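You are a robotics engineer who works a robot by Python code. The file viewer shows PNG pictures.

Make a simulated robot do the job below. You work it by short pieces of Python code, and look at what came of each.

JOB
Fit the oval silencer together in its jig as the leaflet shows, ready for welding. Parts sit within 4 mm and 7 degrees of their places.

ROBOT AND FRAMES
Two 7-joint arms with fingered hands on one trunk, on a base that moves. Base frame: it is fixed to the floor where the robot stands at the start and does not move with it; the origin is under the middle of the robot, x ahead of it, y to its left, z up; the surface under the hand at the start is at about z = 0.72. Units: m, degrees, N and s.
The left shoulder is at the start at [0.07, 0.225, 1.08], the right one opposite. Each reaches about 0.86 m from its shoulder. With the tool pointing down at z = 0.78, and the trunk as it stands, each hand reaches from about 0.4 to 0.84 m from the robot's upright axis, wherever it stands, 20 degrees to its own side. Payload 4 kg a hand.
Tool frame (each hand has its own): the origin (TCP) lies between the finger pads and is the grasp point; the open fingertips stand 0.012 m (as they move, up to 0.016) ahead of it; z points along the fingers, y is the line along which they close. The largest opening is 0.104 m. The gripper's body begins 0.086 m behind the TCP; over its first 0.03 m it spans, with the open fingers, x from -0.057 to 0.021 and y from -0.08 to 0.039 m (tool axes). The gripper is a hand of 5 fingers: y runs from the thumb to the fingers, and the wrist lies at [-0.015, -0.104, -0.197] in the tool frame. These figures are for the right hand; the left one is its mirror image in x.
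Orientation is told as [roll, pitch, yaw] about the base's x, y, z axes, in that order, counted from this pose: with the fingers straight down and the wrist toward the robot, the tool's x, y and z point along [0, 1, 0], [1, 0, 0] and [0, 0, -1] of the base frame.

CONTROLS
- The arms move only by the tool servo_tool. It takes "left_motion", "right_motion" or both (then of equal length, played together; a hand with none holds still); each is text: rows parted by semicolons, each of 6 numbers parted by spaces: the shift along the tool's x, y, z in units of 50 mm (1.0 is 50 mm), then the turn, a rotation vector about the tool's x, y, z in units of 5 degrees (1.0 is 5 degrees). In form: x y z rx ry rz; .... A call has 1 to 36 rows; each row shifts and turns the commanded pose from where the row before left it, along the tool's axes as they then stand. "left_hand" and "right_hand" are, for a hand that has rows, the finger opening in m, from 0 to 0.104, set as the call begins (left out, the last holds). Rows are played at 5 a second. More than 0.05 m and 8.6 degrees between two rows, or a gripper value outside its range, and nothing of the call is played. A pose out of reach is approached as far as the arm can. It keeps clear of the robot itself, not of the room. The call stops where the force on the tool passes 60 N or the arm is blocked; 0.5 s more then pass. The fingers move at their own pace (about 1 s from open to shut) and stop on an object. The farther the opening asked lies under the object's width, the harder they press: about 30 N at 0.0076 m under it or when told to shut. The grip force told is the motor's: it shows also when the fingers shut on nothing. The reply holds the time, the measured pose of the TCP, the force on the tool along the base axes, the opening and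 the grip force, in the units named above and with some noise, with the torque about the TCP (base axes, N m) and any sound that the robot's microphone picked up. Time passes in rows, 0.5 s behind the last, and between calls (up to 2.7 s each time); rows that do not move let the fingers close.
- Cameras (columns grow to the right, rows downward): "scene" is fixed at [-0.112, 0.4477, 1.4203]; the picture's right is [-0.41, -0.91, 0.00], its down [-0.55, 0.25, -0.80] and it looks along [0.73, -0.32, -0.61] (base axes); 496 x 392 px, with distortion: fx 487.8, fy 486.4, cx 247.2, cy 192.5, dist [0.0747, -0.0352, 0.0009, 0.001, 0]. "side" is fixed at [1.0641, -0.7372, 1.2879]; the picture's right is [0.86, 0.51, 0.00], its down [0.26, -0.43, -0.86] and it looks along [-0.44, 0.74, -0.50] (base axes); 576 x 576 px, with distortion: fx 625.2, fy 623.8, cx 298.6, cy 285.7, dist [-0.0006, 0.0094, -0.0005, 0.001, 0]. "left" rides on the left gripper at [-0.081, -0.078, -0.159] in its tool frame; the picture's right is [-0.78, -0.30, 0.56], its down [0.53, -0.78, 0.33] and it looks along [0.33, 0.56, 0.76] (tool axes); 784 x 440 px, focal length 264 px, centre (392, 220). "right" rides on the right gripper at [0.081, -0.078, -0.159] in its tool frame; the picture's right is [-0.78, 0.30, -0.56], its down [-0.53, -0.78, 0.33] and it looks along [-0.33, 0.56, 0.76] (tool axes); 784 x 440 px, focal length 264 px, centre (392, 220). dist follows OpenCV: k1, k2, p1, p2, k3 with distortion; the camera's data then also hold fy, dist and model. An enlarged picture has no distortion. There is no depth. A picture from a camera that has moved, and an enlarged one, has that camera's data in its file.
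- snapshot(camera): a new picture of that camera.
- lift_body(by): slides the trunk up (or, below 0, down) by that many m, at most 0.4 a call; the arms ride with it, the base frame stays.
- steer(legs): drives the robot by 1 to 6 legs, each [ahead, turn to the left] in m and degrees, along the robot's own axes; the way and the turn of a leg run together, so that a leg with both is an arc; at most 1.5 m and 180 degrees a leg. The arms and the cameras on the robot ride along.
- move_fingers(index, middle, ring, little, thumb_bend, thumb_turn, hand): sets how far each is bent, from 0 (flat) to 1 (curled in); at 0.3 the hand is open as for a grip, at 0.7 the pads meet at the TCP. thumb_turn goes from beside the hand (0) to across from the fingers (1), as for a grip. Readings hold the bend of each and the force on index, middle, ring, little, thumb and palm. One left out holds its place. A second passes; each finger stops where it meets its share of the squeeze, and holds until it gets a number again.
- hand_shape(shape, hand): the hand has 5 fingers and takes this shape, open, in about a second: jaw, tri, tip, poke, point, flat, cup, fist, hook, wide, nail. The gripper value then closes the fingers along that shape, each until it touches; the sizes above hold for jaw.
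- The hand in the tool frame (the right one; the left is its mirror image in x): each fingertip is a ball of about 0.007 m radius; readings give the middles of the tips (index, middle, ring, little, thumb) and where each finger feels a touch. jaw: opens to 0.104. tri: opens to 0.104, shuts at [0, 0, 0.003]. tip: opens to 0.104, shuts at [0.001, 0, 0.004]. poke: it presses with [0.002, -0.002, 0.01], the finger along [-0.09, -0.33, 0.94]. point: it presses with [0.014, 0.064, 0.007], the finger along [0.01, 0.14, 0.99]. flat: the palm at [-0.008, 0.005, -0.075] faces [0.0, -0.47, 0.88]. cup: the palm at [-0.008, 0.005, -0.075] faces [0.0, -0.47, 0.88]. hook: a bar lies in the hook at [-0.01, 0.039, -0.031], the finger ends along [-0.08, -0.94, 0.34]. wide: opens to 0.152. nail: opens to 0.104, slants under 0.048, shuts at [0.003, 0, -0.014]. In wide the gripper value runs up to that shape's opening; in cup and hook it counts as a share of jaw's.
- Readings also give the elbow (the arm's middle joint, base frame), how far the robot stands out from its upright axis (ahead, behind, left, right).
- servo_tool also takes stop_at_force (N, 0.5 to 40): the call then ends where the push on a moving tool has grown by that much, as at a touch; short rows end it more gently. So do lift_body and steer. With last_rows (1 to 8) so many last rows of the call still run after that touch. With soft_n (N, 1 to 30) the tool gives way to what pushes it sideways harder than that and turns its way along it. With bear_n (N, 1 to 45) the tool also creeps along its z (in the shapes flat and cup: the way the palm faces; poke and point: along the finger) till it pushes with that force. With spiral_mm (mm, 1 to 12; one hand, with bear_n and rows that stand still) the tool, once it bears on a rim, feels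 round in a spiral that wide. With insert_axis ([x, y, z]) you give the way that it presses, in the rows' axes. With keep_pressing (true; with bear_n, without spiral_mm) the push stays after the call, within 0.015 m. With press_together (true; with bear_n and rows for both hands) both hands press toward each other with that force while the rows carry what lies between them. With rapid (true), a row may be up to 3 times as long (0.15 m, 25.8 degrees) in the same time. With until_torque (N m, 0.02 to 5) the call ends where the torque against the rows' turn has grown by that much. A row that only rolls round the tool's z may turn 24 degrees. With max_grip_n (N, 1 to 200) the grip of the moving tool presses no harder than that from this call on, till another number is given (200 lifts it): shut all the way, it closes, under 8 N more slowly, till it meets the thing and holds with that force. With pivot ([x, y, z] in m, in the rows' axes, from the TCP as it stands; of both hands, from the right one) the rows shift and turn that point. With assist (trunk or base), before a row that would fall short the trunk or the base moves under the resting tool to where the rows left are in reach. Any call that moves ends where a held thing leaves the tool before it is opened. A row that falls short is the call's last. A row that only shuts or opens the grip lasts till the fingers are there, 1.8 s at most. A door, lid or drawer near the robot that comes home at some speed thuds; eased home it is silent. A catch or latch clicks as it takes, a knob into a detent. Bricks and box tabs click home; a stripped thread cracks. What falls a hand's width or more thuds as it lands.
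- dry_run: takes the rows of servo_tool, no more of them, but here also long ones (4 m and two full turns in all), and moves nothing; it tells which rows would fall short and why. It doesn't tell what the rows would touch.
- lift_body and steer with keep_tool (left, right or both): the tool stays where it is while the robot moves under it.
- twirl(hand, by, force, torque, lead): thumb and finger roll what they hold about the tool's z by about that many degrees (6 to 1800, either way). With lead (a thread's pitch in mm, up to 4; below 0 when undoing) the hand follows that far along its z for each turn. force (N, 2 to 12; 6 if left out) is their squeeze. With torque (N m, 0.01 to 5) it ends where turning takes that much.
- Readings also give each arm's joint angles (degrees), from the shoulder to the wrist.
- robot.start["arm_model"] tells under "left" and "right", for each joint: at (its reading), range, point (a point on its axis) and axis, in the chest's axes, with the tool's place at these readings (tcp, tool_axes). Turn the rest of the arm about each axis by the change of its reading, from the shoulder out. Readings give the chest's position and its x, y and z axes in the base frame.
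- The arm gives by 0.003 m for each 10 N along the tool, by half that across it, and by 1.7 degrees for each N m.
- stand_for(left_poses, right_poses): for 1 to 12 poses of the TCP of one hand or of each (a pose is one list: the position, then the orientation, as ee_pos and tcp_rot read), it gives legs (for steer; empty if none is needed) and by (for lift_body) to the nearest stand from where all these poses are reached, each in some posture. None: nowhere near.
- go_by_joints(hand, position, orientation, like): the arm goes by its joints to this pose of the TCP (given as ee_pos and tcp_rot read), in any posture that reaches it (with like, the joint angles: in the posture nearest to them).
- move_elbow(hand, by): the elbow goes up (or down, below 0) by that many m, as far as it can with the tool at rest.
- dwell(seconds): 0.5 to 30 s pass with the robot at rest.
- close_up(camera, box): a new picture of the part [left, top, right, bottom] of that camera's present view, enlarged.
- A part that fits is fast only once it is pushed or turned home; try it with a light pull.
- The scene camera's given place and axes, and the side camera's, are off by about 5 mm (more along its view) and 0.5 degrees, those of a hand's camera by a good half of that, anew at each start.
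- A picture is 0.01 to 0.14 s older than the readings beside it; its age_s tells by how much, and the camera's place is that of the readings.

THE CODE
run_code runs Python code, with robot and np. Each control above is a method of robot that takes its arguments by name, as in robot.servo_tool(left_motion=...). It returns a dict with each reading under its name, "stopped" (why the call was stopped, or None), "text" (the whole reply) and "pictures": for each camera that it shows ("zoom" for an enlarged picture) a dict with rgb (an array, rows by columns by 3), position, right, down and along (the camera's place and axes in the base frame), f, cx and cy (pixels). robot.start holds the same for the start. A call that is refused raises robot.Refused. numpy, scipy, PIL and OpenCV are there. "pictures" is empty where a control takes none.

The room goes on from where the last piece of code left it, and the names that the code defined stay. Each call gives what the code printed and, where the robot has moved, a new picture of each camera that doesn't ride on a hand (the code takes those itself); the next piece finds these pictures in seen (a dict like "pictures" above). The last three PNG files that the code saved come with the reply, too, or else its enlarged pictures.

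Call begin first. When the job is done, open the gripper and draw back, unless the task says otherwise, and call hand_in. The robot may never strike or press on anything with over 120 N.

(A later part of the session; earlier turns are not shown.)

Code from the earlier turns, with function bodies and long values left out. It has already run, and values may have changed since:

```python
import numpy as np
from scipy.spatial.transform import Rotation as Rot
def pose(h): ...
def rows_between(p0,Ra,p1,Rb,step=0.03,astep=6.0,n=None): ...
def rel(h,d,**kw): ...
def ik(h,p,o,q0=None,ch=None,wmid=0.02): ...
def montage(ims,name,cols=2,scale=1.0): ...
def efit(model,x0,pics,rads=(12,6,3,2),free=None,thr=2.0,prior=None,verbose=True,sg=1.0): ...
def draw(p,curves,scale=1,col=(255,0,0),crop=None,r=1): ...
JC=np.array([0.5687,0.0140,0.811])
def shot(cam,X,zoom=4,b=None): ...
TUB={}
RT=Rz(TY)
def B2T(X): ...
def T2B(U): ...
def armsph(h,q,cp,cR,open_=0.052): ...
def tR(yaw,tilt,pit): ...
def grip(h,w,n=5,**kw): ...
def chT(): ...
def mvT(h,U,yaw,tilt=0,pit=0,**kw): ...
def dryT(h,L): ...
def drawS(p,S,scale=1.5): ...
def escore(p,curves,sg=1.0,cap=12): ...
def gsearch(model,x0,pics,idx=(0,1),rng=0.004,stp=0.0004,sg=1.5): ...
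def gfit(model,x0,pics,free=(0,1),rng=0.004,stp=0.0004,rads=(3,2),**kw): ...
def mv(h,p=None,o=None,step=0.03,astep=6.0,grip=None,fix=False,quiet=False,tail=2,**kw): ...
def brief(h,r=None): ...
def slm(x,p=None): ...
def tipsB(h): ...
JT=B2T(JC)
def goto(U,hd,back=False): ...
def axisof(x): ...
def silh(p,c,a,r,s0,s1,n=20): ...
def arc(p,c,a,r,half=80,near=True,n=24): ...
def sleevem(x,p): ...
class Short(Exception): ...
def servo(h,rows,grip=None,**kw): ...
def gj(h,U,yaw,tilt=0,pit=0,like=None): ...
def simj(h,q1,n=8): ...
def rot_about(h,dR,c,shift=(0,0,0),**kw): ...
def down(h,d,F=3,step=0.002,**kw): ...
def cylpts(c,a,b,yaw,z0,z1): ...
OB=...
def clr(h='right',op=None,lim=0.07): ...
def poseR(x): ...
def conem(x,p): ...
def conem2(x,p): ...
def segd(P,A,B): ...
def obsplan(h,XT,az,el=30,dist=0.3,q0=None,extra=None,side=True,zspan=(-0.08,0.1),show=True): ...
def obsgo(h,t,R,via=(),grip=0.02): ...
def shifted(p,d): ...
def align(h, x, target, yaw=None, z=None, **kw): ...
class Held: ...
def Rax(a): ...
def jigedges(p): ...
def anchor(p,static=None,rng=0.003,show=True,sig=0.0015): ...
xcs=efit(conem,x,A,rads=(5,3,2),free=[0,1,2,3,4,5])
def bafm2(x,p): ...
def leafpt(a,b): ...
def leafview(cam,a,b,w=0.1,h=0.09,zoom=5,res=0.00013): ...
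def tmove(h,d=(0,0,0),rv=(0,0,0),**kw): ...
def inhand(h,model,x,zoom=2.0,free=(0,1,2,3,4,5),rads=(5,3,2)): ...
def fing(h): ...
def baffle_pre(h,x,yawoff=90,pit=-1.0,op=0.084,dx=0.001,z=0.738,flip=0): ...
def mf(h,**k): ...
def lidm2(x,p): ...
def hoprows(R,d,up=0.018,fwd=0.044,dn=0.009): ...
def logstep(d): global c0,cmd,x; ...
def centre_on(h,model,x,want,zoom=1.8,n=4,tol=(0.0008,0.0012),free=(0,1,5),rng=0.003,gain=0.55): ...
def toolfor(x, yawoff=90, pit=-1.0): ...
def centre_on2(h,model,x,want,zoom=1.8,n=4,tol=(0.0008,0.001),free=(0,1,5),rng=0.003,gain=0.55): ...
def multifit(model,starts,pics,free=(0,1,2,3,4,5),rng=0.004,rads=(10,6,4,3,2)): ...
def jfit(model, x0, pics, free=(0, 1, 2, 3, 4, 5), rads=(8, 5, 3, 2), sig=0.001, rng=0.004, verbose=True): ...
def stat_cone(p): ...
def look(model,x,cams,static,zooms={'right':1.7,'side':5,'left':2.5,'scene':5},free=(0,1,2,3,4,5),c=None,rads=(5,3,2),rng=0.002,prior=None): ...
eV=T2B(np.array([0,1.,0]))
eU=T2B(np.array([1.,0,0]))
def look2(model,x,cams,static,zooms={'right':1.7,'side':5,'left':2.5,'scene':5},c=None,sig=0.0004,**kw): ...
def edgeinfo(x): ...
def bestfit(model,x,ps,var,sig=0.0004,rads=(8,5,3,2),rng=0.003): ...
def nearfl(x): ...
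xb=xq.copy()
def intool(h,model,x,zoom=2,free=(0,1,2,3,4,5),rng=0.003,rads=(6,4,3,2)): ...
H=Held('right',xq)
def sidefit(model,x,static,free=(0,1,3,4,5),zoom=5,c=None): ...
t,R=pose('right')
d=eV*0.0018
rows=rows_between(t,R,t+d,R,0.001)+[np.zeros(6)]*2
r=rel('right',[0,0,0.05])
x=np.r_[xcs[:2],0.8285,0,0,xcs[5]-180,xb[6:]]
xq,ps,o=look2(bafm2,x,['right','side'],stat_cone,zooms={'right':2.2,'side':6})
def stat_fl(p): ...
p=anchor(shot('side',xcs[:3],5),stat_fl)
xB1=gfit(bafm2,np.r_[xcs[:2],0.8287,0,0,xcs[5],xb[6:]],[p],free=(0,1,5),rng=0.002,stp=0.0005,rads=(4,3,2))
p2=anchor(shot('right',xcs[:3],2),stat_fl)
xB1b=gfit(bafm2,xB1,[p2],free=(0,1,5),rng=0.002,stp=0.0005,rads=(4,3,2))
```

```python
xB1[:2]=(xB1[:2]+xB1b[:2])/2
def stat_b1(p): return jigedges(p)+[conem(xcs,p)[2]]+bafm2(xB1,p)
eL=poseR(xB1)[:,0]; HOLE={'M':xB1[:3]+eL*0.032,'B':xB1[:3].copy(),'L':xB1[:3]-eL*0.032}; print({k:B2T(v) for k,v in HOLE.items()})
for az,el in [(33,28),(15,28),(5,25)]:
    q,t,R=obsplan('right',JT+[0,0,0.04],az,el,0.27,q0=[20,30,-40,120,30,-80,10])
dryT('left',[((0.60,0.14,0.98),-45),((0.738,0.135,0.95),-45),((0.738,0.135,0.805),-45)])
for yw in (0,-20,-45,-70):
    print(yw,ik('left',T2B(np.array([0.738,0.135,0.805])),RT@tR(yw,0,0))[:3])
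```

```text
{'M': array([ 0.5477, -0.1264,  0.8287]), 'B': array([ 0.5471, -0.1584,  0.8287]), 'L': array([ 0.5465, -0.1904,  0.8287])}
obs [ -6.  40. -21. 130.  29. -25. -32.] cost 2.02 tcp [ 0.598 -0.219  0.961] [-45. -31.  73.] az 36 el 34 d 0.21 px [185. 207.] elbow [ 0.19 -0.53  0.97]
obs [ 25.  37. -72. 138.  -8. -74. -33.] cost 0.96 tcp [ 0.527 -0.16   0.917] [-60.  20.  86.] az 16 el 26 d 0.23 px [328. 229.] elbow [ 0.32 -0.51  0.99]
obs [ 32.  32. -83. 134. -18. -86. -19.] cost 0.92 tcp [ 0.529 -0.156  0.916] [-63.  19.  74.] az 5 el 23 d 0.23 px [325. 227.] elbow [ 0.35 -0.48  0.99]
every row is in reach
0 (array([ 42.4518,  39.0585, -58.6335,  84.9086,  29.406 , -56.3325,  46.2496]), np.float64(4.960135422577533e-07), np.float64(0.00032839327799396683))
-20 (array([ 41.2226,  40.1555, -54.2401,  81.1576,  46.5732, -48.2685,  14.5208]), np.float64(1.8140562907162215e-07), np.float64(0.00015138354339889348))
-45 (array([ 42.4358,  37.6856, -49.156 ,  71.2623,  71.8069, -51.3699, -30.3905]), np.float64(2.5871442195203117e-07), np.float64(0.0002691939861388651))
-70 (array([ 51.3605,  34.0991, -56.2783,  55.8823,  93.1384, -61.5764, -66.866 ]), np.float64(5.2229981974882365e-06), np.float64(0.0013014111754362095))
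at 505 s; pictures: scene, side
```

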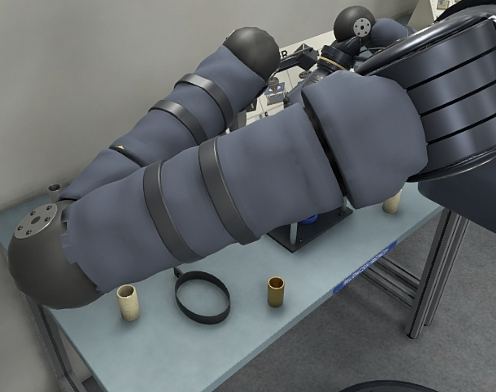

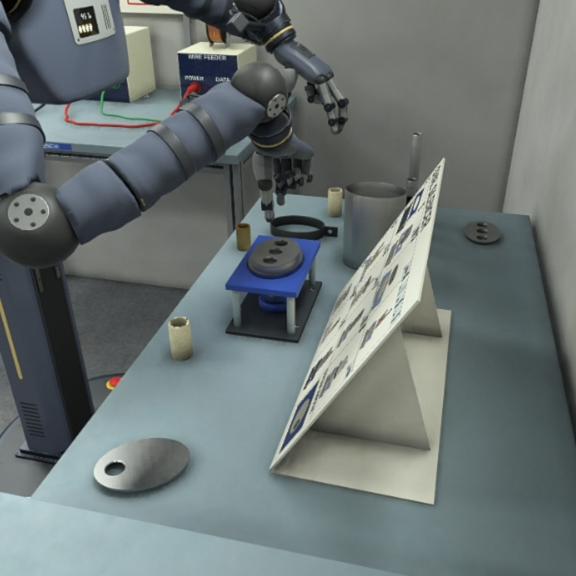

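```python
def extraL(h,poses):
    out=[]
    for U,yw,*tp in poses:
        q=ik(h,T2B(np.array(U,float)),RT@tR(yw,*(list(tp)+[0,0])[:2]))[0]; out.append(armsph(h,q,*chT(),0.03)[0])
    return np.concatenate(out)
EX=extraL('left',[((0.547,-0.158,0.90),0),((0.547,-0.19,0.99),0),((0.547,-0.19,1.04),0)])
EX=np.r_[EX,[[0.547,-0.19,z_,0.03] for z_ in (0.85,0.9,0.95,1.0)]]
for az,el in [(33,28),(20,20),(20,10),(10,15)]:
    for q0 in ([20,30,-40,120,30,-80,10],[0,10,-20,130,0,-80,40],[-20,30,-10,130,20,-60,0]):
        q,t,R=obsplan('right',JT+[0,0,0.04],az,el,0.3,q0=q0,extra=EX)
```

```text
obs [-43.   7.  13. 131.  57. -30. -13.] cost 0.10 tcp [ 0.469 -0.311  0.855] [ 34. -22. -12.] az 34 el 28 d 0.30 px [237. 194.] elbow [-0.02 -0.37  0.98]
obs [-45.  13.   9. 131.  49. -25.   0.] cost 0.10 tcp [ 0.466 -0.309  0.852] [ 36. -20. -14.] az 34 el 28 d 0.30 px [236. 193.] elbow [-0.02 -0.4   0.99]
obs [-44.   9.  12. 131.  56. -28. -11.] cost 0.06 tcp [ 0.47  -0.311  0.856] [ 34. -23. -12.] az 34 el 28 d 0.30 px [236. 194.] elbow [-0.02 -0.38  0.99]
obs [-56.   5.  -7. 128.  18. -22.  75.] cost 0.61 tcp [ 0.384 -0.211  0.801] [ 62.  29. -45.] az 29 el 23 d 0.29 px [223. 173.] elbow [-0.07 -0.35  1.03]
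obs [-58.   3.   6. 130.  65. -23.   7.] cost 0.84 tcp [ 0.383 -0.253  0.828] [ 58.   5. -30.] az 28 el 25 d 0.33 px [274. 171.] elbow [-0.08 -0.34  1.04]
obs [ -46.    3.   10.  133.   98.  -25. -102.] cost 0.29 tcp [ 0.483 -0.295  0.914] [-20. -49.  36.] az 24 el 17 d 0.29 px [245. 196.] elbow [-0.03 -0.34  0.99]
obs [-52.   4. -12. 110. 137. -22. -16.] cost 0.75 tcp [ 0.376 -0.153  0.822] [108.  43. -23.] az 27 el 8 d 0.31 px [291. 162.] elbow [-0.06 -0.34  1.02]
obs [-56.   5. -10. 117.  92. -23.  42.] cost 0.74 tcp [ 0.358 -0.149  0.817] [113.  62. -16.] az 31 el 8 d 0.31 px [225. 165.] elbow [-0.07 -0.35  1.03]
obs [ -23.   64.  -52.  131. -101.  -59.  100.] cost 0.17 tcp [ 0.461 -0.292  0.92 ] [-39. -53.  47.] az 20 el 10 d 0.30 px [235. 192.] elbow [ 0.14 -0.61  1.08]
obs [-51.   4.  -5. 111. 151. -23. -89.] cost 1.10 tcp [ 0.398 -0.206  0.801] [ 69. -11. -31.] az 18 el 12 d 0.32 px [323. 172.] elbow [-0.05 -0.34  1.01]
obs [-51.   4.  -5. 111. 150. -23. -87.] cost 1.16 tcp [ 0.398 -0.206  0.801] [ 69. -11. -31.] az 18 el 12 d 0.32 px [322. 171.] elbow [-0.05 -0.34  1.01]
obs [-28.  52. -53. 131. -92. -67. 105.] cost 0.17 tcp [ 0.438 -0.286  0.893] [ -3. -52.   4.] az 10 el 15 d 0.30 px [235. 193.] elbow [ 0.11 -0.57  1.04]
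at 505 s; pictures: none, as the robot has not moved
```

```python
q,tO,RO=obsplan('right',JT+[0,0,0.04],33,28,0.3,q0=[-20,30,-10,130,20,-60,0],extra=EX)
print(OB['sleeve2'].mean(0))
mvT('right',(0.50,-0.29,0.93),40); clr('right')
obsgo('right',tO,RO,via=[(0.47,-0.31,0.90)],grip=0.01)
mvT('left',(0.66,0.12,0.98),-45,grip=0.05); clr('left')
mvT('left',(0.738,0.135,0.90),-45,fix=True); clr('left')
z=shot('left',TUB['B'][:3]-[0,0,0.02],1.6); z2=shot('right',JC+[0,0,0.05],2)
montage([z['rgb'],z2['rgb']],'m.png',2)
```

```text
obs [-44.   9.  12. 131.  56. -28. -11.] cost 0.06 tcp [ 0.47  -0.311  0.856] [ 34. -23. -12.] az 34 el 28 d 0.30 px [236. 194.] elbow [-0.02 -0.38  0.99]
[ 0.44   -0.32    0.7507]
right t=507.8 pos=[0.5635, -0.1239, 0.9289] rot=[0.2, -0.1, 57.4] F=[-0.03, -0.31, -0.03] T=[-0.01, -0.02, -0.01] w=0.0468 g=0.1
  T [ 0.4997 -0.2885  0.9289] elbow [ 0.22 -0.58  1.03] q [3, 53, -17, 139, 50, -73, 10] {}
  T [ 0.4705 -0.3121  0.856 ] elbow [-0.01 -0.46  1.01] q [-46, 25, 4, 131, 34, -16, 19] {'jig': (0.067, 4), 'sleeve2': (0.06, 4)}
left t=513.8 pos=[0.592, 0.3153, 0.9804] rot=[0.0, -0.4, -27.1] F=[0.05, 0.21, -0.06] T=[-0.04, -0.01, -0.01] w=0.0494 g=0.1
  T [0.6596 0.1215 0.9804] elbow [0.36 0.4  1.14] q [56, 58, -56, 107, 76, -61, -3] {}
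left t=517.0 pos=[0.6649, 0.3518, 0.9008] rot=[0.0, 0.0, -27.2] F=[-0.08, -0.15, -0.04] T=[0.01, -0.02, 0.04] w=0.0494 g=0.1
  T [0.7402 0.1343 0.9008] elbow [0.4  0.35 1.1 ] q [54, 46, -58, 82, 77, -55, -20] {'shell': (0.047, 0), 'tubeM': (0.066, 4)}
at 517 s; pictures: scene, side, m.png
```

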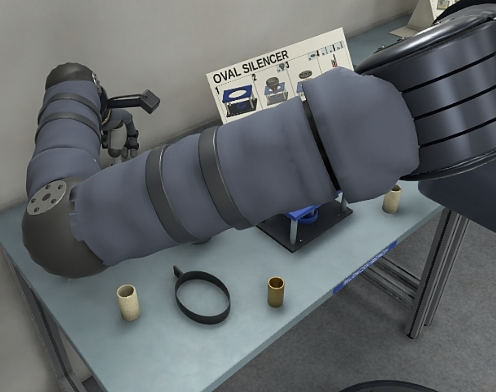

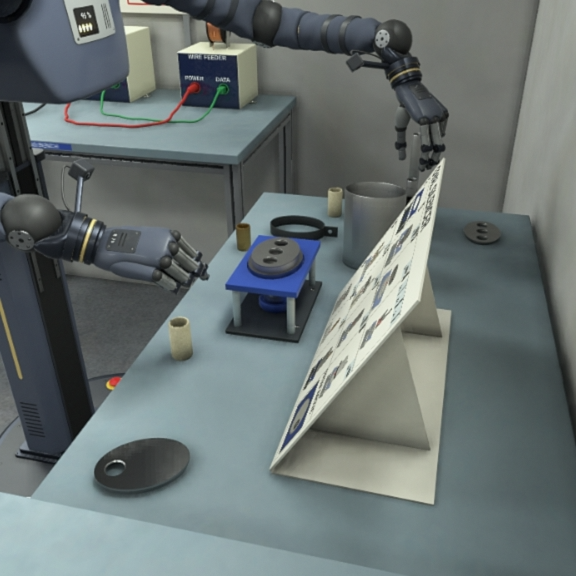

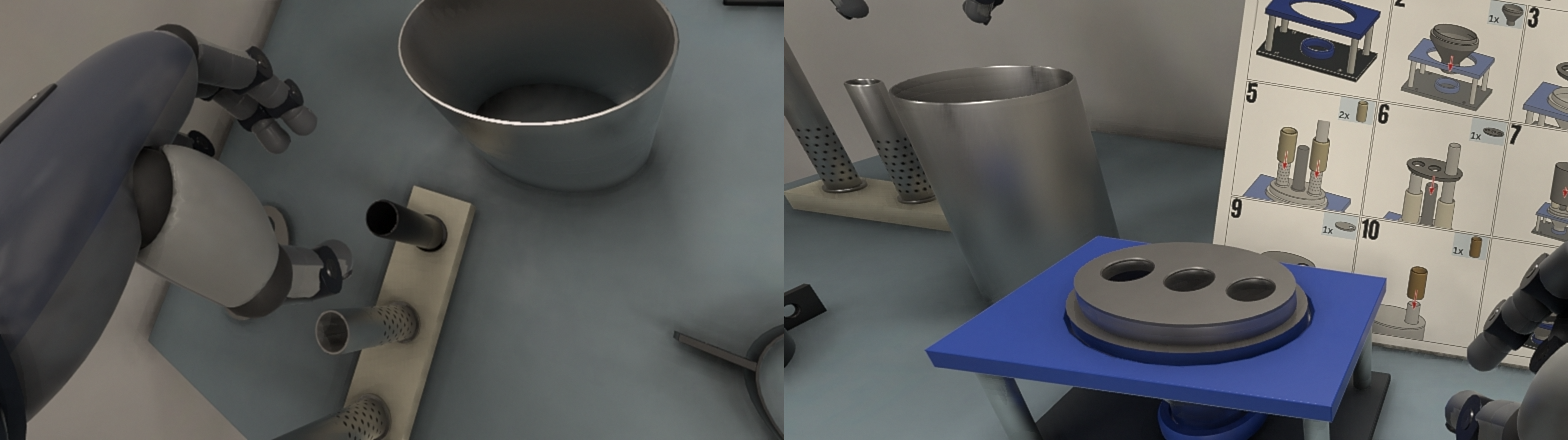

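```python
def tubem(x,p):
    # x: top centre, tiltx, tilty, r_out, r_in, top-to-collar, collar r, length (0: lower end hidden)
    a=axisof(x); c=x[:3]
    out=silh(p,c,a,x[5],-x[7]+0.006,-0.003,24)
    if (p['position']-c)@a>0.02: out.append(arc(p,c,a,x[5],85,near=False))
    out.append(arc(p,c-a*(x[7]+0.001),a,x[8],100))
    if x[9]>0:
        out+=silh(p,c,a,x[5],-x[9]+0.002,-x[7]-0.008,6)
        out.append(arc(p,c-a*x[9],a,x[5]-0.0004,60))
    return out
tB=np.r_[TUB['B'][:3],0,0,0.0105,0.0094,0.0815,0.0133,0]
z=shot('left',tB[:3]-[0,0,0.04],3.5)
tB=gfit(tubem,tB,[z],free=(0,1,3,4),rng=0.004,stp=0.0005,rads=(6,4,3,2)); print(tB)
im1=draw(z,tubem(tB,z))
mv('left',tB[:3]+[0,0,0.02],RT@tR(-45,0,0),grip=0.046,step=0.015,fix=True); clr('left')
def tube_intool(h,x,zoom=2.5,free=(0,1,3,4),rng=0.003,c=None):
    z=shot(h,x[:3]-axisof(x)*0.04 if c is None else c,zoom); xx=gfit(tubem,x,[z],free=free,rng=rng,stp=0.0005,rads=(6,4,3,2)); t,R=pose(h)
    e=R.T@(xx[:3]-t); print('  top in tool',(e*1000).round(2),'axis',(R.T@axisof(xx)).round(3),'tilt',xx[3:5].round(2)); return xx,e,z
tB,e,z=tube_intool('left',tB); fing('left')
montage([im1,draw(z,tubem(tB,z))],'m.png',2)
```

```text
pic 0 inl 62/96 med 0.31;
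[0.6614 0.3522 0.8202 0.2304 0.1299 0.0105 0.0094 0.0815 0.0133 0.    ]
left t=519.9 pos=[0.6611, 0.3525, 0.8408] rot=[0.0, 0.0, -27.1] F=[-0.08, -0.02, -0.09] T=[0.03, -0.03, -0.04] w=0.0455 g=0.0
  T [0.7367 0.1361 0.8408] elbow [0.39 0.34 1.08] q [50, 43, -60, 76, 77, -49, -24] {'shell': (0.036, 7), 'tubeL': (0.06, 12), 'tubeM': (0.03, 4), 'tubeB': (0.015, 1)}
 pic 0 inl 72/96 med 0.34;
  top in tool [ 0.21  1.07 20.59] axis [ 0.004  0.004 -1.   ] tilt [0.33 0.09]
  ff [0.0, 0.0, 0.0, 0.1, 0.1, 0.0] bend [0.52, 0.52, 0.95, 0.96, 0.53, 1.0] I[-8.5, 29.8, 4.3]/None M[9.3, 30.2, 4.1]/None T[0.0, -30.1, 3.4]/None
at 520 s; pictures: scene, side, m.png
```

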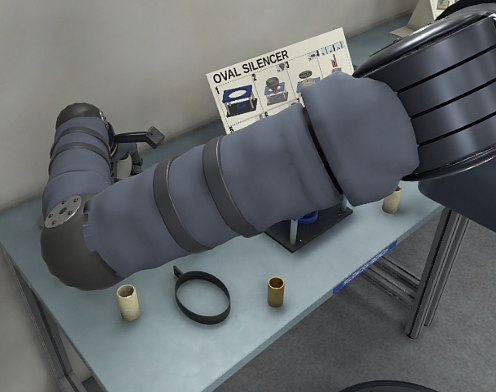

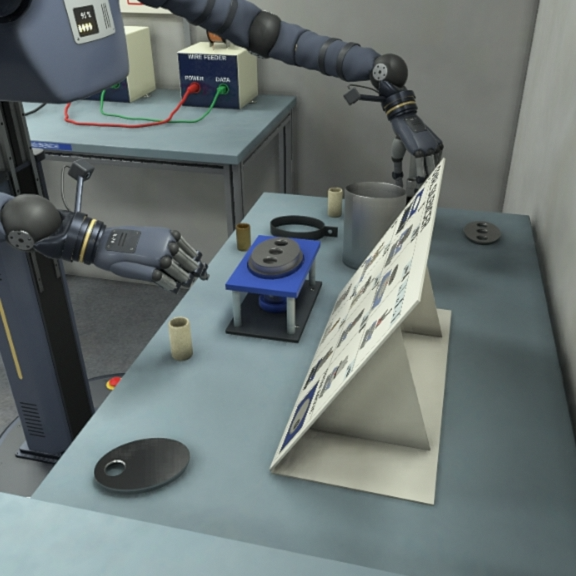

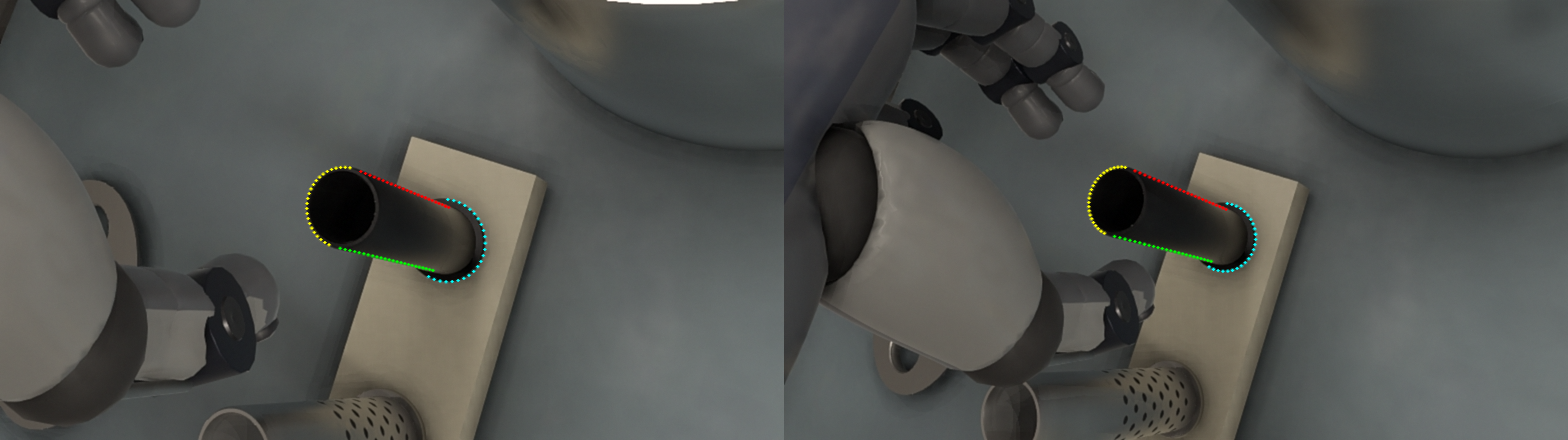

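```python
t,R=pose('left')
mv('left',t+R@np.array([e[0],0,e[2]+0.015]),R,step=0.006,stop_at_force=4); clr('left')
tB,e,z=tube_intool('left',tB)
r=grip('left',0.0,n=6,max_grip_n=22); brief('left',r); fing('left')
r=rel('left',[0,0,0.03],step=0.004,stop_at_force=12); fing('left')
tB[2]+=0.03; tB[9]=0.098
tB,e,z2=tube_intool('left',tB,zoom=3)
montage([z['rgb'],z2['rgb'],draw(z2,tubem(tB,z2))],'m.png',2)
```

```text
left t=522.0 pos=[0.662, 0.3537, 0.8048] rot=[-0.1, 0.0, -27.1] F=[-0.11, -0.17, 0.12] T=[0.01, 0.0, 0.01] w=0.0455 g=0.1
  T [0.738  0.137  0.8048] elbow [0.39 0.33 1.07] q [48, 41, -60, 71, 78, -46, -28] {'shell': (0.036, 7), 'tubeL': (0.044, 13), 'tubeM': (0.026, 5), 'tubeB': (0.01, 1)}
 pic 0 inl 72/96 med 0.30;
  top in tool [ -2.7   -0.93 -15.4 ] axis [-0.002 -0.002 -1.   ] tilt [-0.07  0.05]
left t=524.5 pos=[0.6619, 0.354, 0.8046] rot=[0.0, 0.0, -27.1] F=[-0.16, 0.03, 0.01] T=[0.0, -0.02, 0.0] w=0.0119 g=22.3
  ff [10.6, 11.5, 0.1, 0.1, 20.0, 0.1] bend [0.66, 0.66, 1.0, 1.0, 0.64, 1.0] I[-8.6, 13.3, 4.1]/[-7.4, 8.0, 3.8] M[8.2, 13.3, 4.5]/[5.7, 8.9, 4.2] T[-0.2, -15.3, 3.5]/[0.2, -10.0, 3.0]
left t=526.8 pos=[0.6618, 0.353, 0.8343] rot=[0.0, 0.0, -27.1] F=[0.1, 0.07, -0.81] T=[-0.01, 0.0, -0.02] w=0.0119 g=22.0
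  ff [10.6, 11.5, 0.0, 0.0, 20.0, 0.0] bend [0.66, 0.66, 1.0, 1.0, 0.64, 1.0] I[-8.6, 13.3, 4.1]/[-7.0, 8.6, 3.7] M[8.2, 13.3, 4.5]/[5.5, 9.2, 3.6] T[-0.2, -15.3, 3.5]/[-0.5, -10.2, 3.5]
 pic 0 inl 59/132 med 0.41;
  top in tool [  0.88   3.5  -15.91] axis [ 0.015  0.049 -0.999] tilt [ 2.91 -0.5 ]
at 527 s; pictures: scene, side, m.png
```

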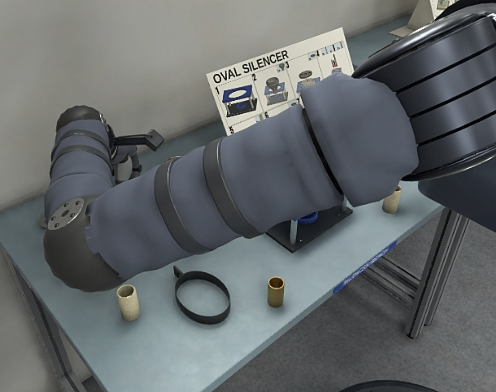

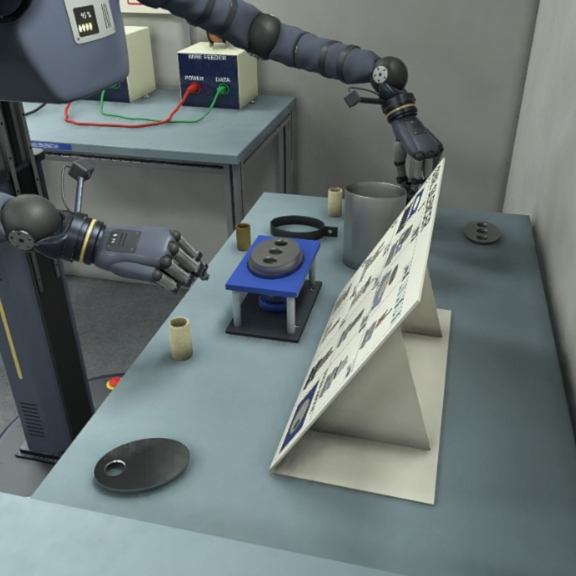

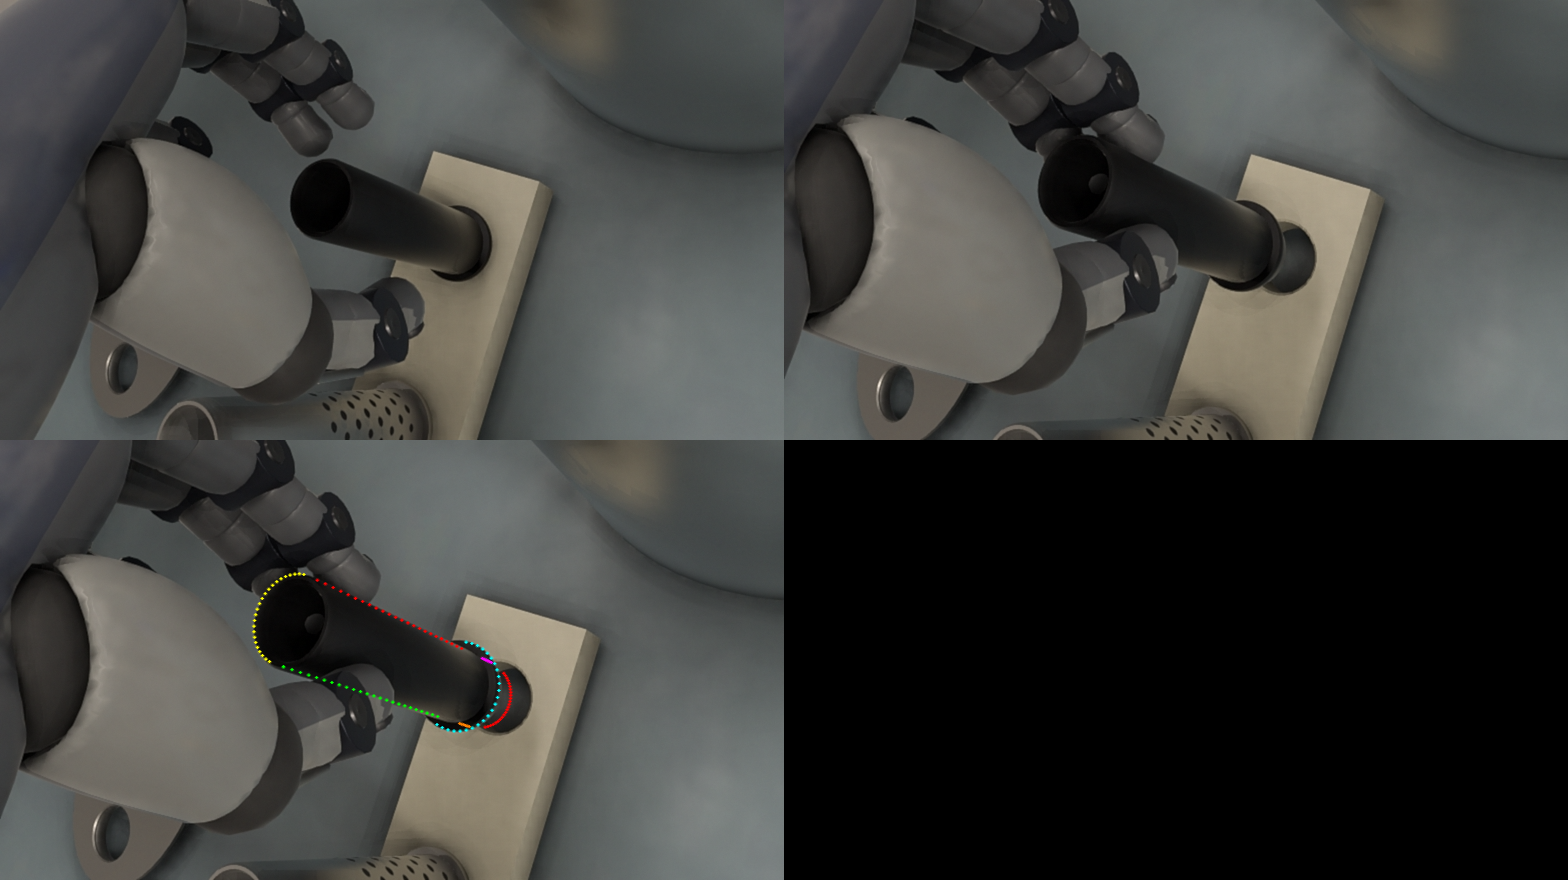

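```python
H=Held('left',tB.copy()); 
class HeldT:
    def __init__(s,h,x):
        s.h=h; t,R=pose(h); s.c=R.T@(x[:3]-t); s.a=R.T@axisof(x); s.x=np.array(x)
    def now(s):
        t,R=pose(s.h); x=s.x.copy(); x[:3]=t+R@s.c; a=R@s.a; x[3]=np.degrees(np.arctan2(a[0],a[2])); x[4]=np.degrees(np.arctan2(a[1],a[2])); return x
H=HeldT('left',tB)
t,R=pose('left'); mv('left',np.r_[t[:2],0.985],R,step=0.025)
dryT('left',[((0.547,-0.158,0.985),-45),((0.547,-0.158,0.895),-45)])
mvT('left',(0.60,0.0,0.985),-45,step=0.025); clr('left')
mvT('left',(0.547,-0.158,0.945),-45,step=0.025,fix=True); clr('left'); fing('left')
x=H.now(); c=x[:3]-[0,0,0.07]
ps=[anchor(shot('left',c,3),stat_b1),anchor(shot('side',c,4),stat_b1),anchor(shot('right',c,2.5),stat_b1)]
montage([p['rgb'] for p in ps],'m.png',2)
```

```text
left t=528.6 pos=[0.6624, 0.353, 0.986] rot=[0.0, 0.0, -27.1] F=[0.12, 0.15, -0.92] T=[0.0, 0.0, -0.01] w=0.0119 g=21.8
every row is in reach
left t=530.9 pos=[0.5709, 0.1799, 0.9841] rot=[0.1, 0.0, -27.7] F=[-0.54, -0.35, -1.28] T=[-0.03, -0.01, 0.01] w=0.0119 g=22.0
  T [ 0.5986 -0.0011  0.9841] elbow [0.4  0.35 1.12] q [58, 46, -62, 121, 59, -69, 22] {}
left t=534.2 pos=[0.5691, 0.0154, 0.9456] rot=[0.2, 0.0, -27.6] F=[0.25, -0.06, -1.22] T=[0.0, -0.01, 0.02] w=0.0118 g=22.4
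  T [ 0.5471 -0.1574  0.9456] elbow [0.46 0.23 1.07] q [56, 20, -74, 118, 38, -79, 42] {}
  ff [10.7, 11.4, 0.0, 0.0, 19.6, 0.0] bend [0.66, 0.66, 1.0, 1.0, 0.64, 1.0] I[-8.6, 13.3, 4.1]/[-7.1, 9.3, 3.0] M[8.2, 13.3, 4.5]/[5.5, 9.2, 3.9] T[-0.9, -14.9, 2.3]/[-0.3, -10.3, 3.0]
 pic 0 inl 222/383 med 0.48;
   anchor left [ 0.38 -0.83  0.75]
 pic 0 inl 179/408 med 0.41;
   anchor side [ 1.23 -3.08  2.02]
 pic 0 inl 190/408 med 0.20;
   anchor right [-0.35 -0.58 -0.84]
at 534 s; pictures: scene, side, m.png
```

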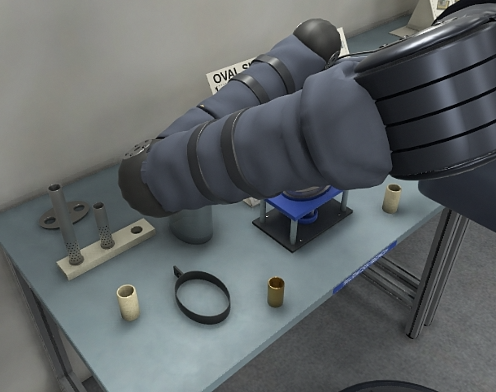

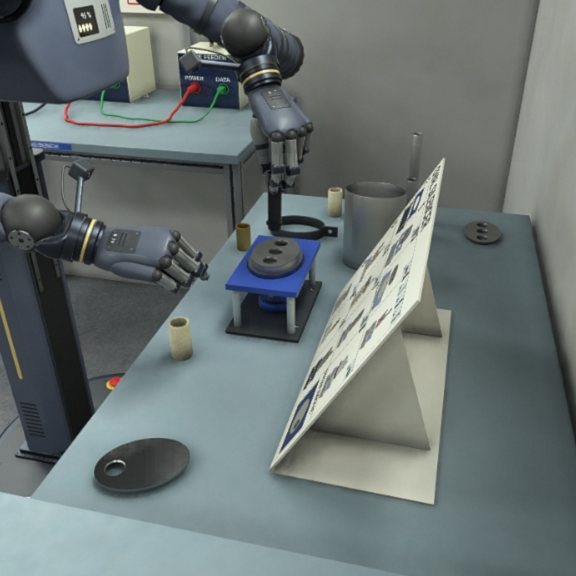

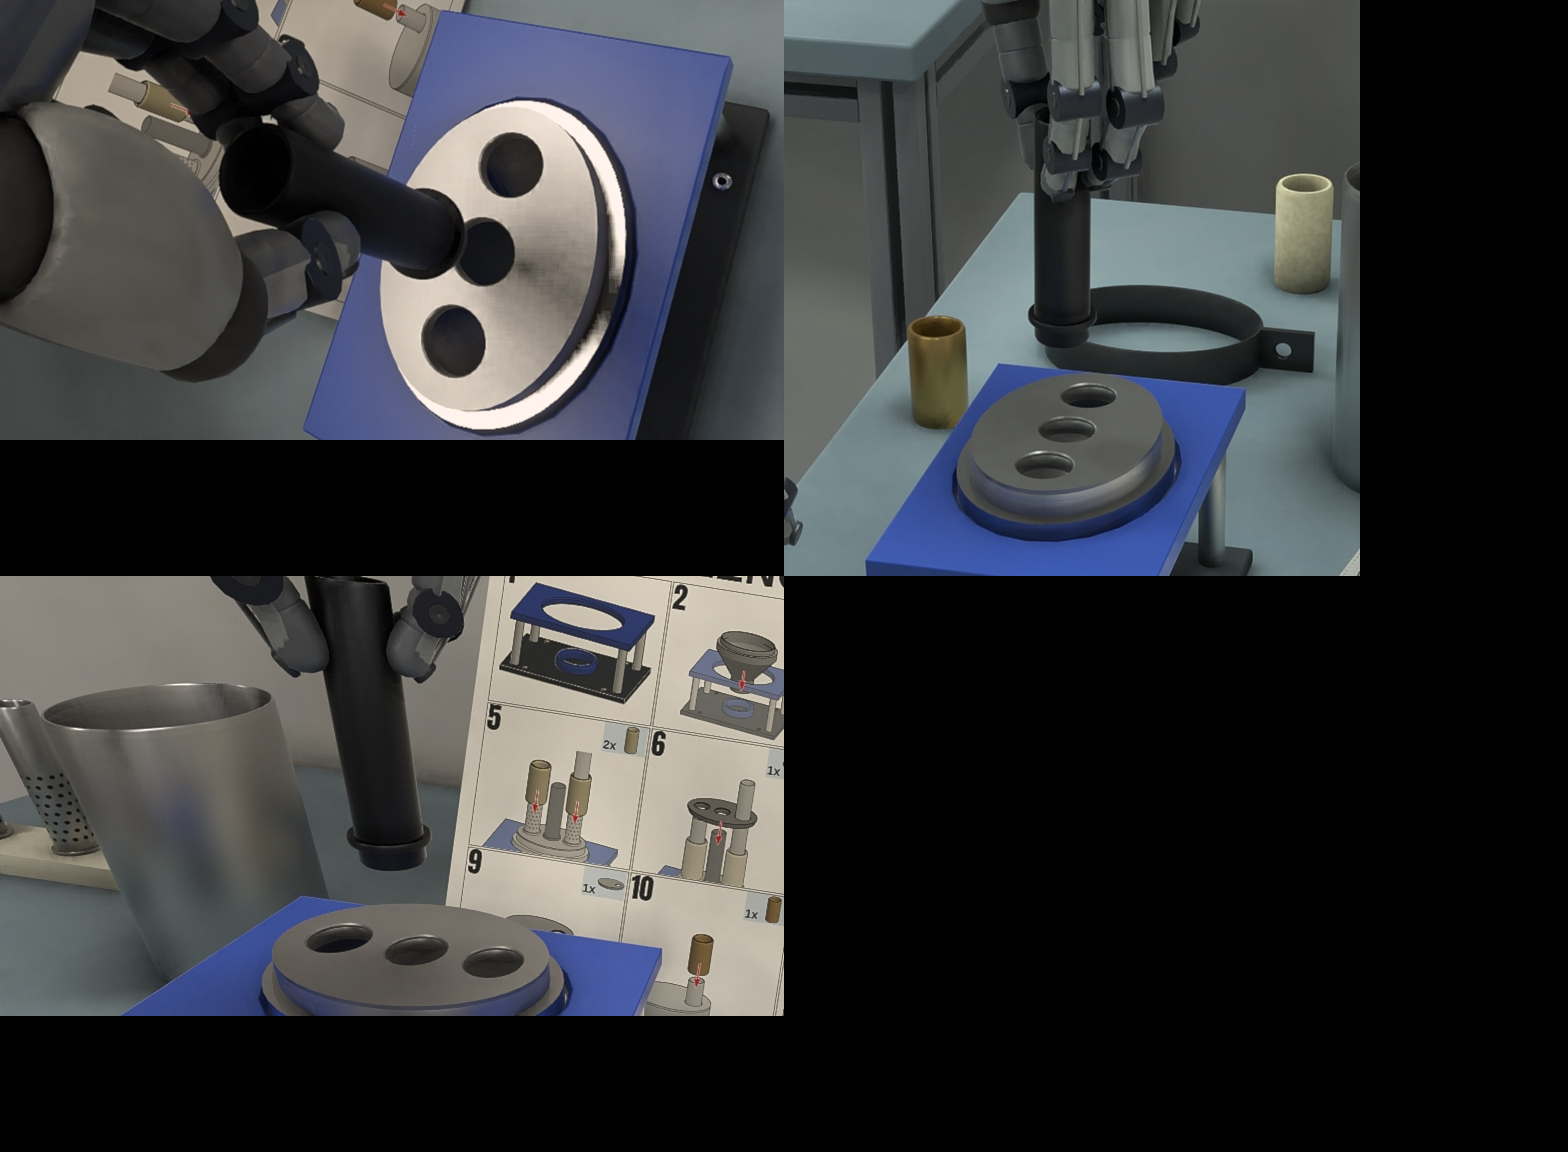

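```python
def tubem(x,p):
    a=axisof(x); c=x[:3]; el=(p['position']-(c-a*x[7]))@a/np.linalg.norm(p['position']-(c-a*x[7]))
    out=silh(p,c,a,x[5],-x[7]+0.006,-0.003 if p['cam']=='left' else -0.028,24)
    if (p['position']-c)@a>0.02: out.append(arc(p,c,a,x[5],85,near=False))
    out.append(arc(p,c-a*(x[7]+0.002),a,x[8],95))
    if x[9]>0 and el<0.7:
        out+=silh(p,c,a,x[5],-x[9]+0.0015,-x[7]-0.006,5)
        out.append(arc(p,c-a*x[9],a,x[5]-0.0003,65))
    return out
x=H.now(); x[3:5]*=0.3; x[9]=0.093
xx=gfit(tubem,x,ps,free=(0,1,2,3,4),rng=0.004,stp=0.0005,rads=(10,6,4,3))
xx=efit(tubem,xx,ps,free=(0,1,2,3,4,5,7,8,9),rads=(8,5,3,2)); print(xx)
def tbot(x): return x[:3]-axisof(x)*x[9]
print('bottom',B2T(tbot(xx)-HOLE['B'])*1000)
montage([draw(p,tubem(xx,p)) for p in ps],'m.png',2)
```

```text
pic 0 inl 56/96 med 0.36; pic 1 inl 62/130 med 0.57; pic 2 inl 82/130 med 0.34;
 pic 0 inl 50/96 med 0.36; pic 1 inl 97/130 med 0.33; pic 2 inl 80/130 med 0.33;
[ 0.5706  0.0136  0.9614  1.9852 -0.6999  0.0107  0.0094  0.0789  0.0134  0.0918]
bottom [-1.7841  0.7805 40.9262]
at 534 s; pictures: m.png
```

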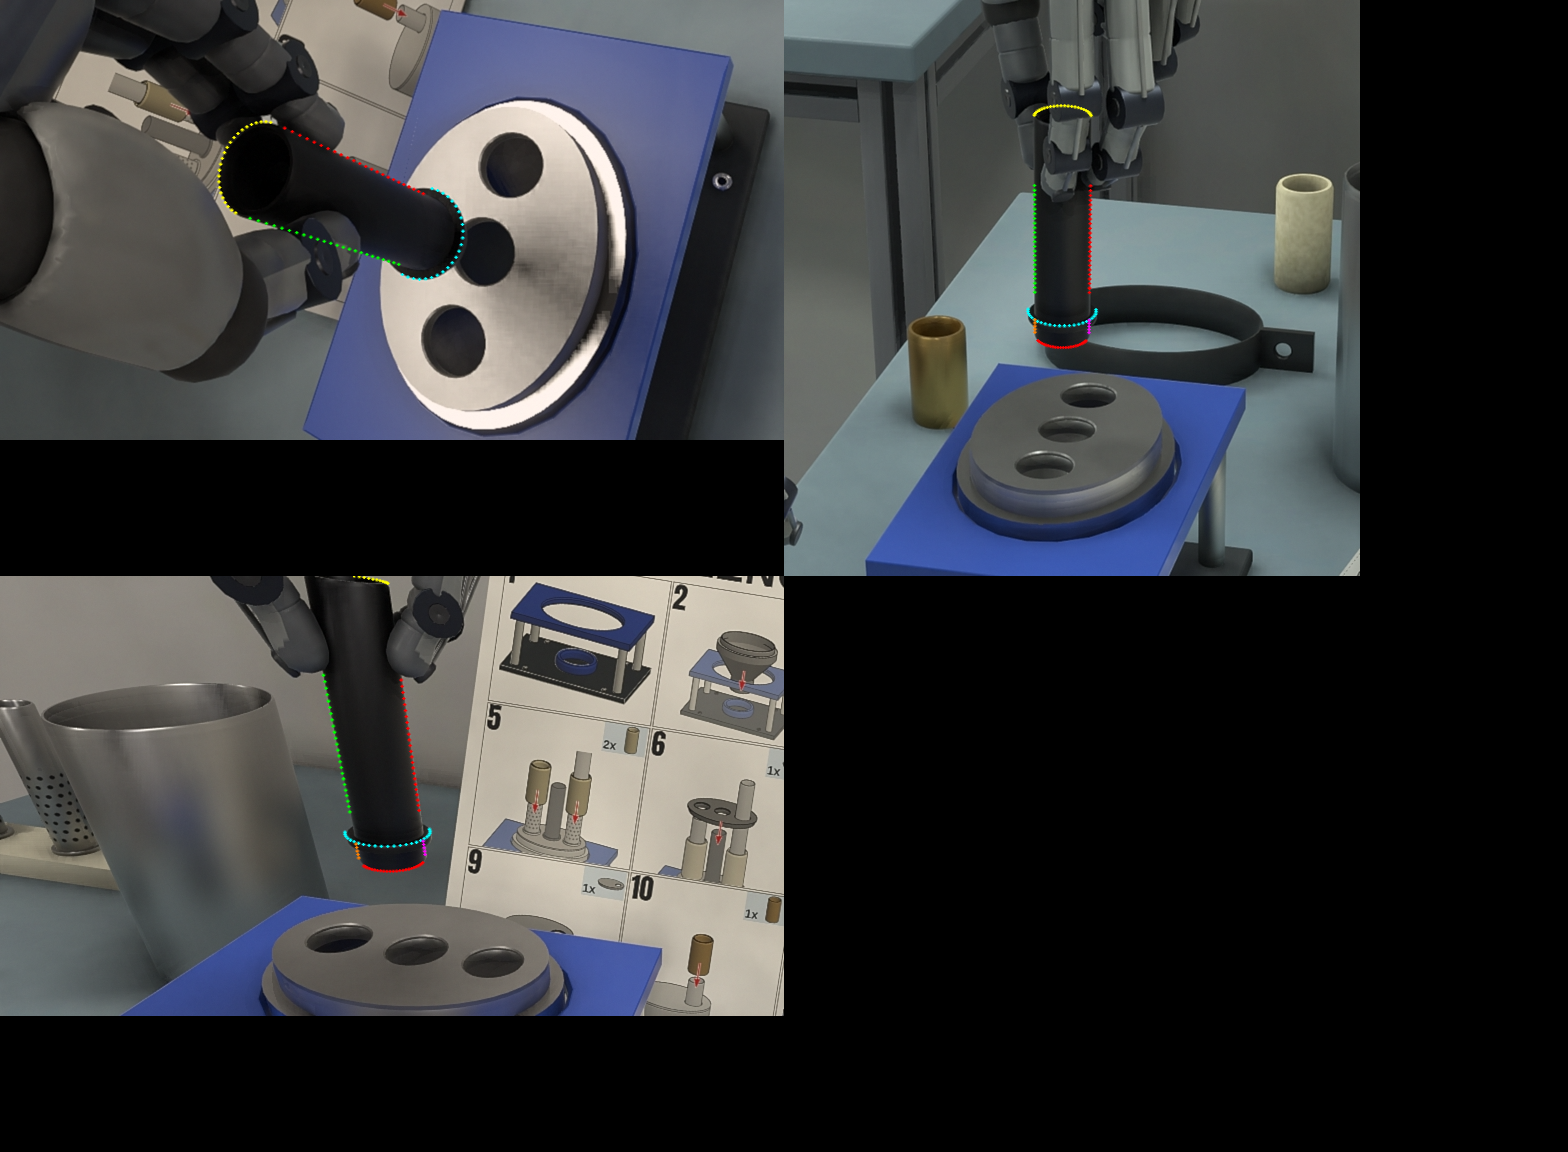

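```python
def tube_to(h,x,hole,dz,gain=1.0,tg=1.0,**kw):
    a=axisof(x); dR=Rot.from_rotvec(Rot.from_matrix(Rax(a).T).as_rotvec()*tg).as_matrix(); b=tbot(x); d=hole+[0,0,dz]-b; d[:2]*=gain
    return rot_about(h,dR,b,d,**kw)
def tube_look(x,hole,static,cams=('left','side','right'),zooms={'left':3,'side':4,'right':2.5},show=True,cz=0.03,free=(0,1,2,3,4),model=None):
    model=model or tubem
    c=hole+[0,0,cz]; ps=[anchor(shot(cam,c,zooms[cam]),static,show=False) for cam in cams]
    xx=gfit(model,x,ps,free=free,rng=0.003,stp=0.0005,rads=(8,5,3,2),verbose=show)
    print('  bottom',(B2T(tbot(xx)-hole)*1000).round(2),'lean',np.degrees(B2T(axisof(xx))[:2]).round(2),'top z %.4f'%xx[2]); return xx,ps
H=HeldT('left',xx); tube_to('left',xx,HOLE['B'],0.012,step=0.008)
xx,ps=tube_look(H.now(),HOLE['B'],stat_b1); H=HeldT('left',xx)
tube_to('left',xx,HOLE['B'],0.004,gain=0.7,tg=0.7,step=0.003)
xx,ps=tube_look(H.now(),HOLE['B'],stat_b1); H=HeldT('left',xx)
montage([draw(p,tubem(xx,p)) for p in ps],'m.png',2)
```

```text
left t=535.5 pos=[0.5688, 0.0152, 0.9162] rot=[0.2, -2.3, -27.8] F=[-0.08, -0.1, -0.88] T=[0.0, 0.0, 0.02] w=0.0118 g=21.8
 pic 0 inl 52/96 med 0.41; pic 1 inl 86/130 med 0.24; pic 2 inl 96/130 med 0.18;
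  bottom [ 0.41  0.12 12.57] lean [-0.47  0.33] top z 0.9331
left t=536.6 pos=[0.5682, 0.0155, 0.9082] rot=[0.1, -1.9, -27.7] F=[0.05, 0.1, -1.06] T=[0.03, 0.0, -0.02] w=0.0115 g=22.1
 pic 0 inl 53/96 med 0.41; pic 1 inl 79/130 med 0.40; pic 2 inl 104/130 med 0.35;
  bottom [-0.61  0.04  3.42] lean [ 0.24 -0.08] top z 0.9240
at 537 s; pictures: scene, side, m.png
```

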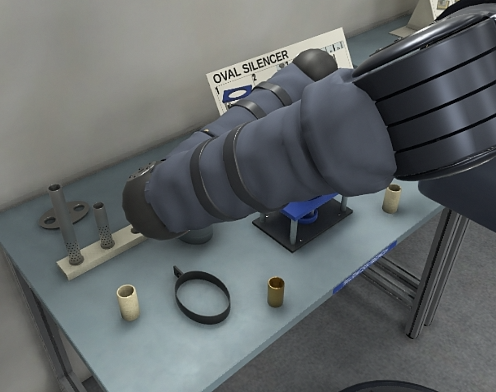

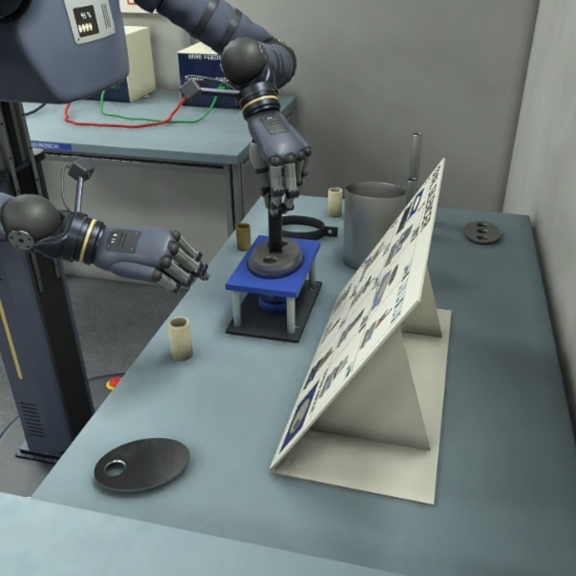

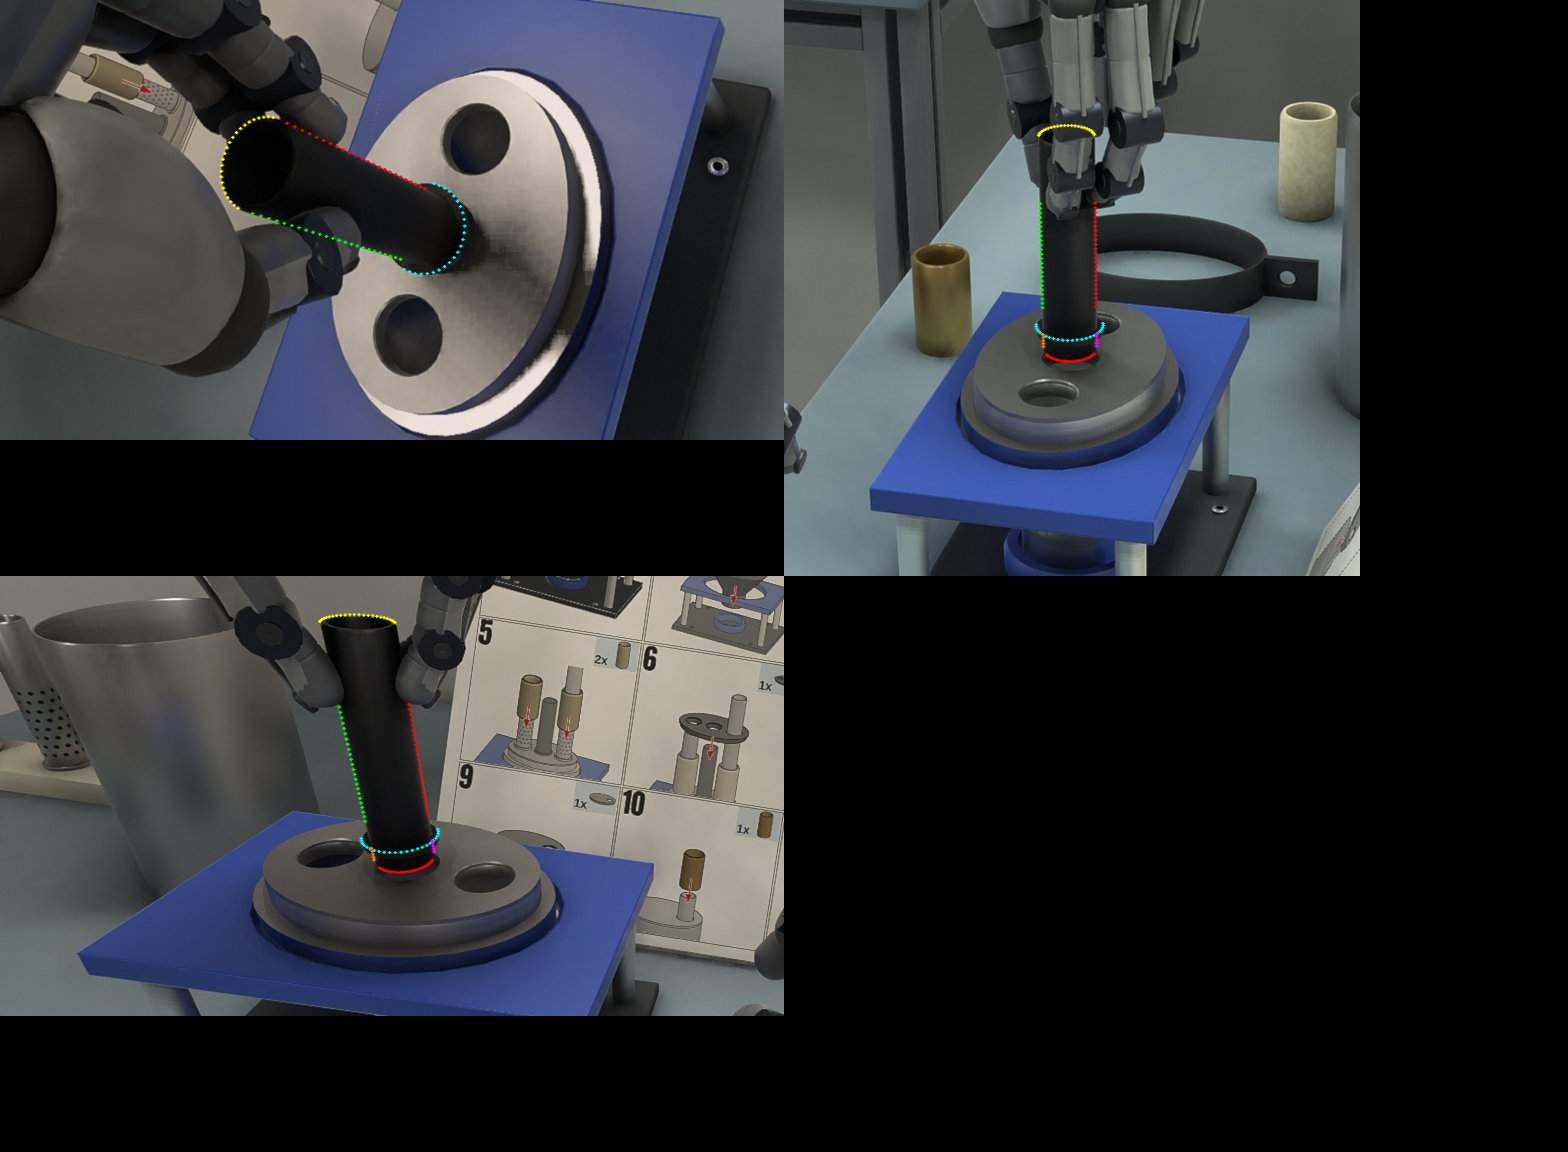

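```python
t,R=pose('left')
rows=rows_between(t,R,t+eU*0.0004+[0,0,-0.001],R)+rows_between(t,R,t+[0,0,-0.014],R,0.0012)
r=servo('left',rows,stop_at_force=5); brief('left',r)
x=H.now(); print(B2T(tbot(x)-HOLE['B'])*1000)
x2=x.copy(); x2[9]=0
xx,ps=tube_look(x2,HOLE['B'],stat_b1); xx[9]=x[9]; print(B2T(tbot(xx)-HOLE['B'])*1000)
montage([ps[1]['rgb'],ps[2]['rgb']],'m.png',2)
```

```text
left t=540.0 pos=[0.5686, 0.0146, 0.8962] rot=[0.1, -1.9, -27.6] F=[-1.0, -1.0, 1.6] T=[0.0, 0.03, 0.03] w=0.0115 g=22.1 STOPPED: stopped in row 13 (left hand): the force on the tool changed by as much as was asked; the commanded pose now lies on the row's line, as far along as the tool got | stopped in row 13 (left hand): the force on the tool changed by as much as was asked; the commanded pose now lies on the row's line, as far along as the tool got
[-0.4973 -0.9375 -8.5761]
 pic 0 inl 53/96 med 0.34; pic 1 inl 51/96 med 0.31; pic 2 inl 71/96 med 0.37;
  bottom [ 0.53 -0.5  84.4 ] lean [-0.03 -0.26] top z 0.9131
[ 0.5773 -0.0847 -7.4294]
at 540 s; pictures: scene, side, m.png
```

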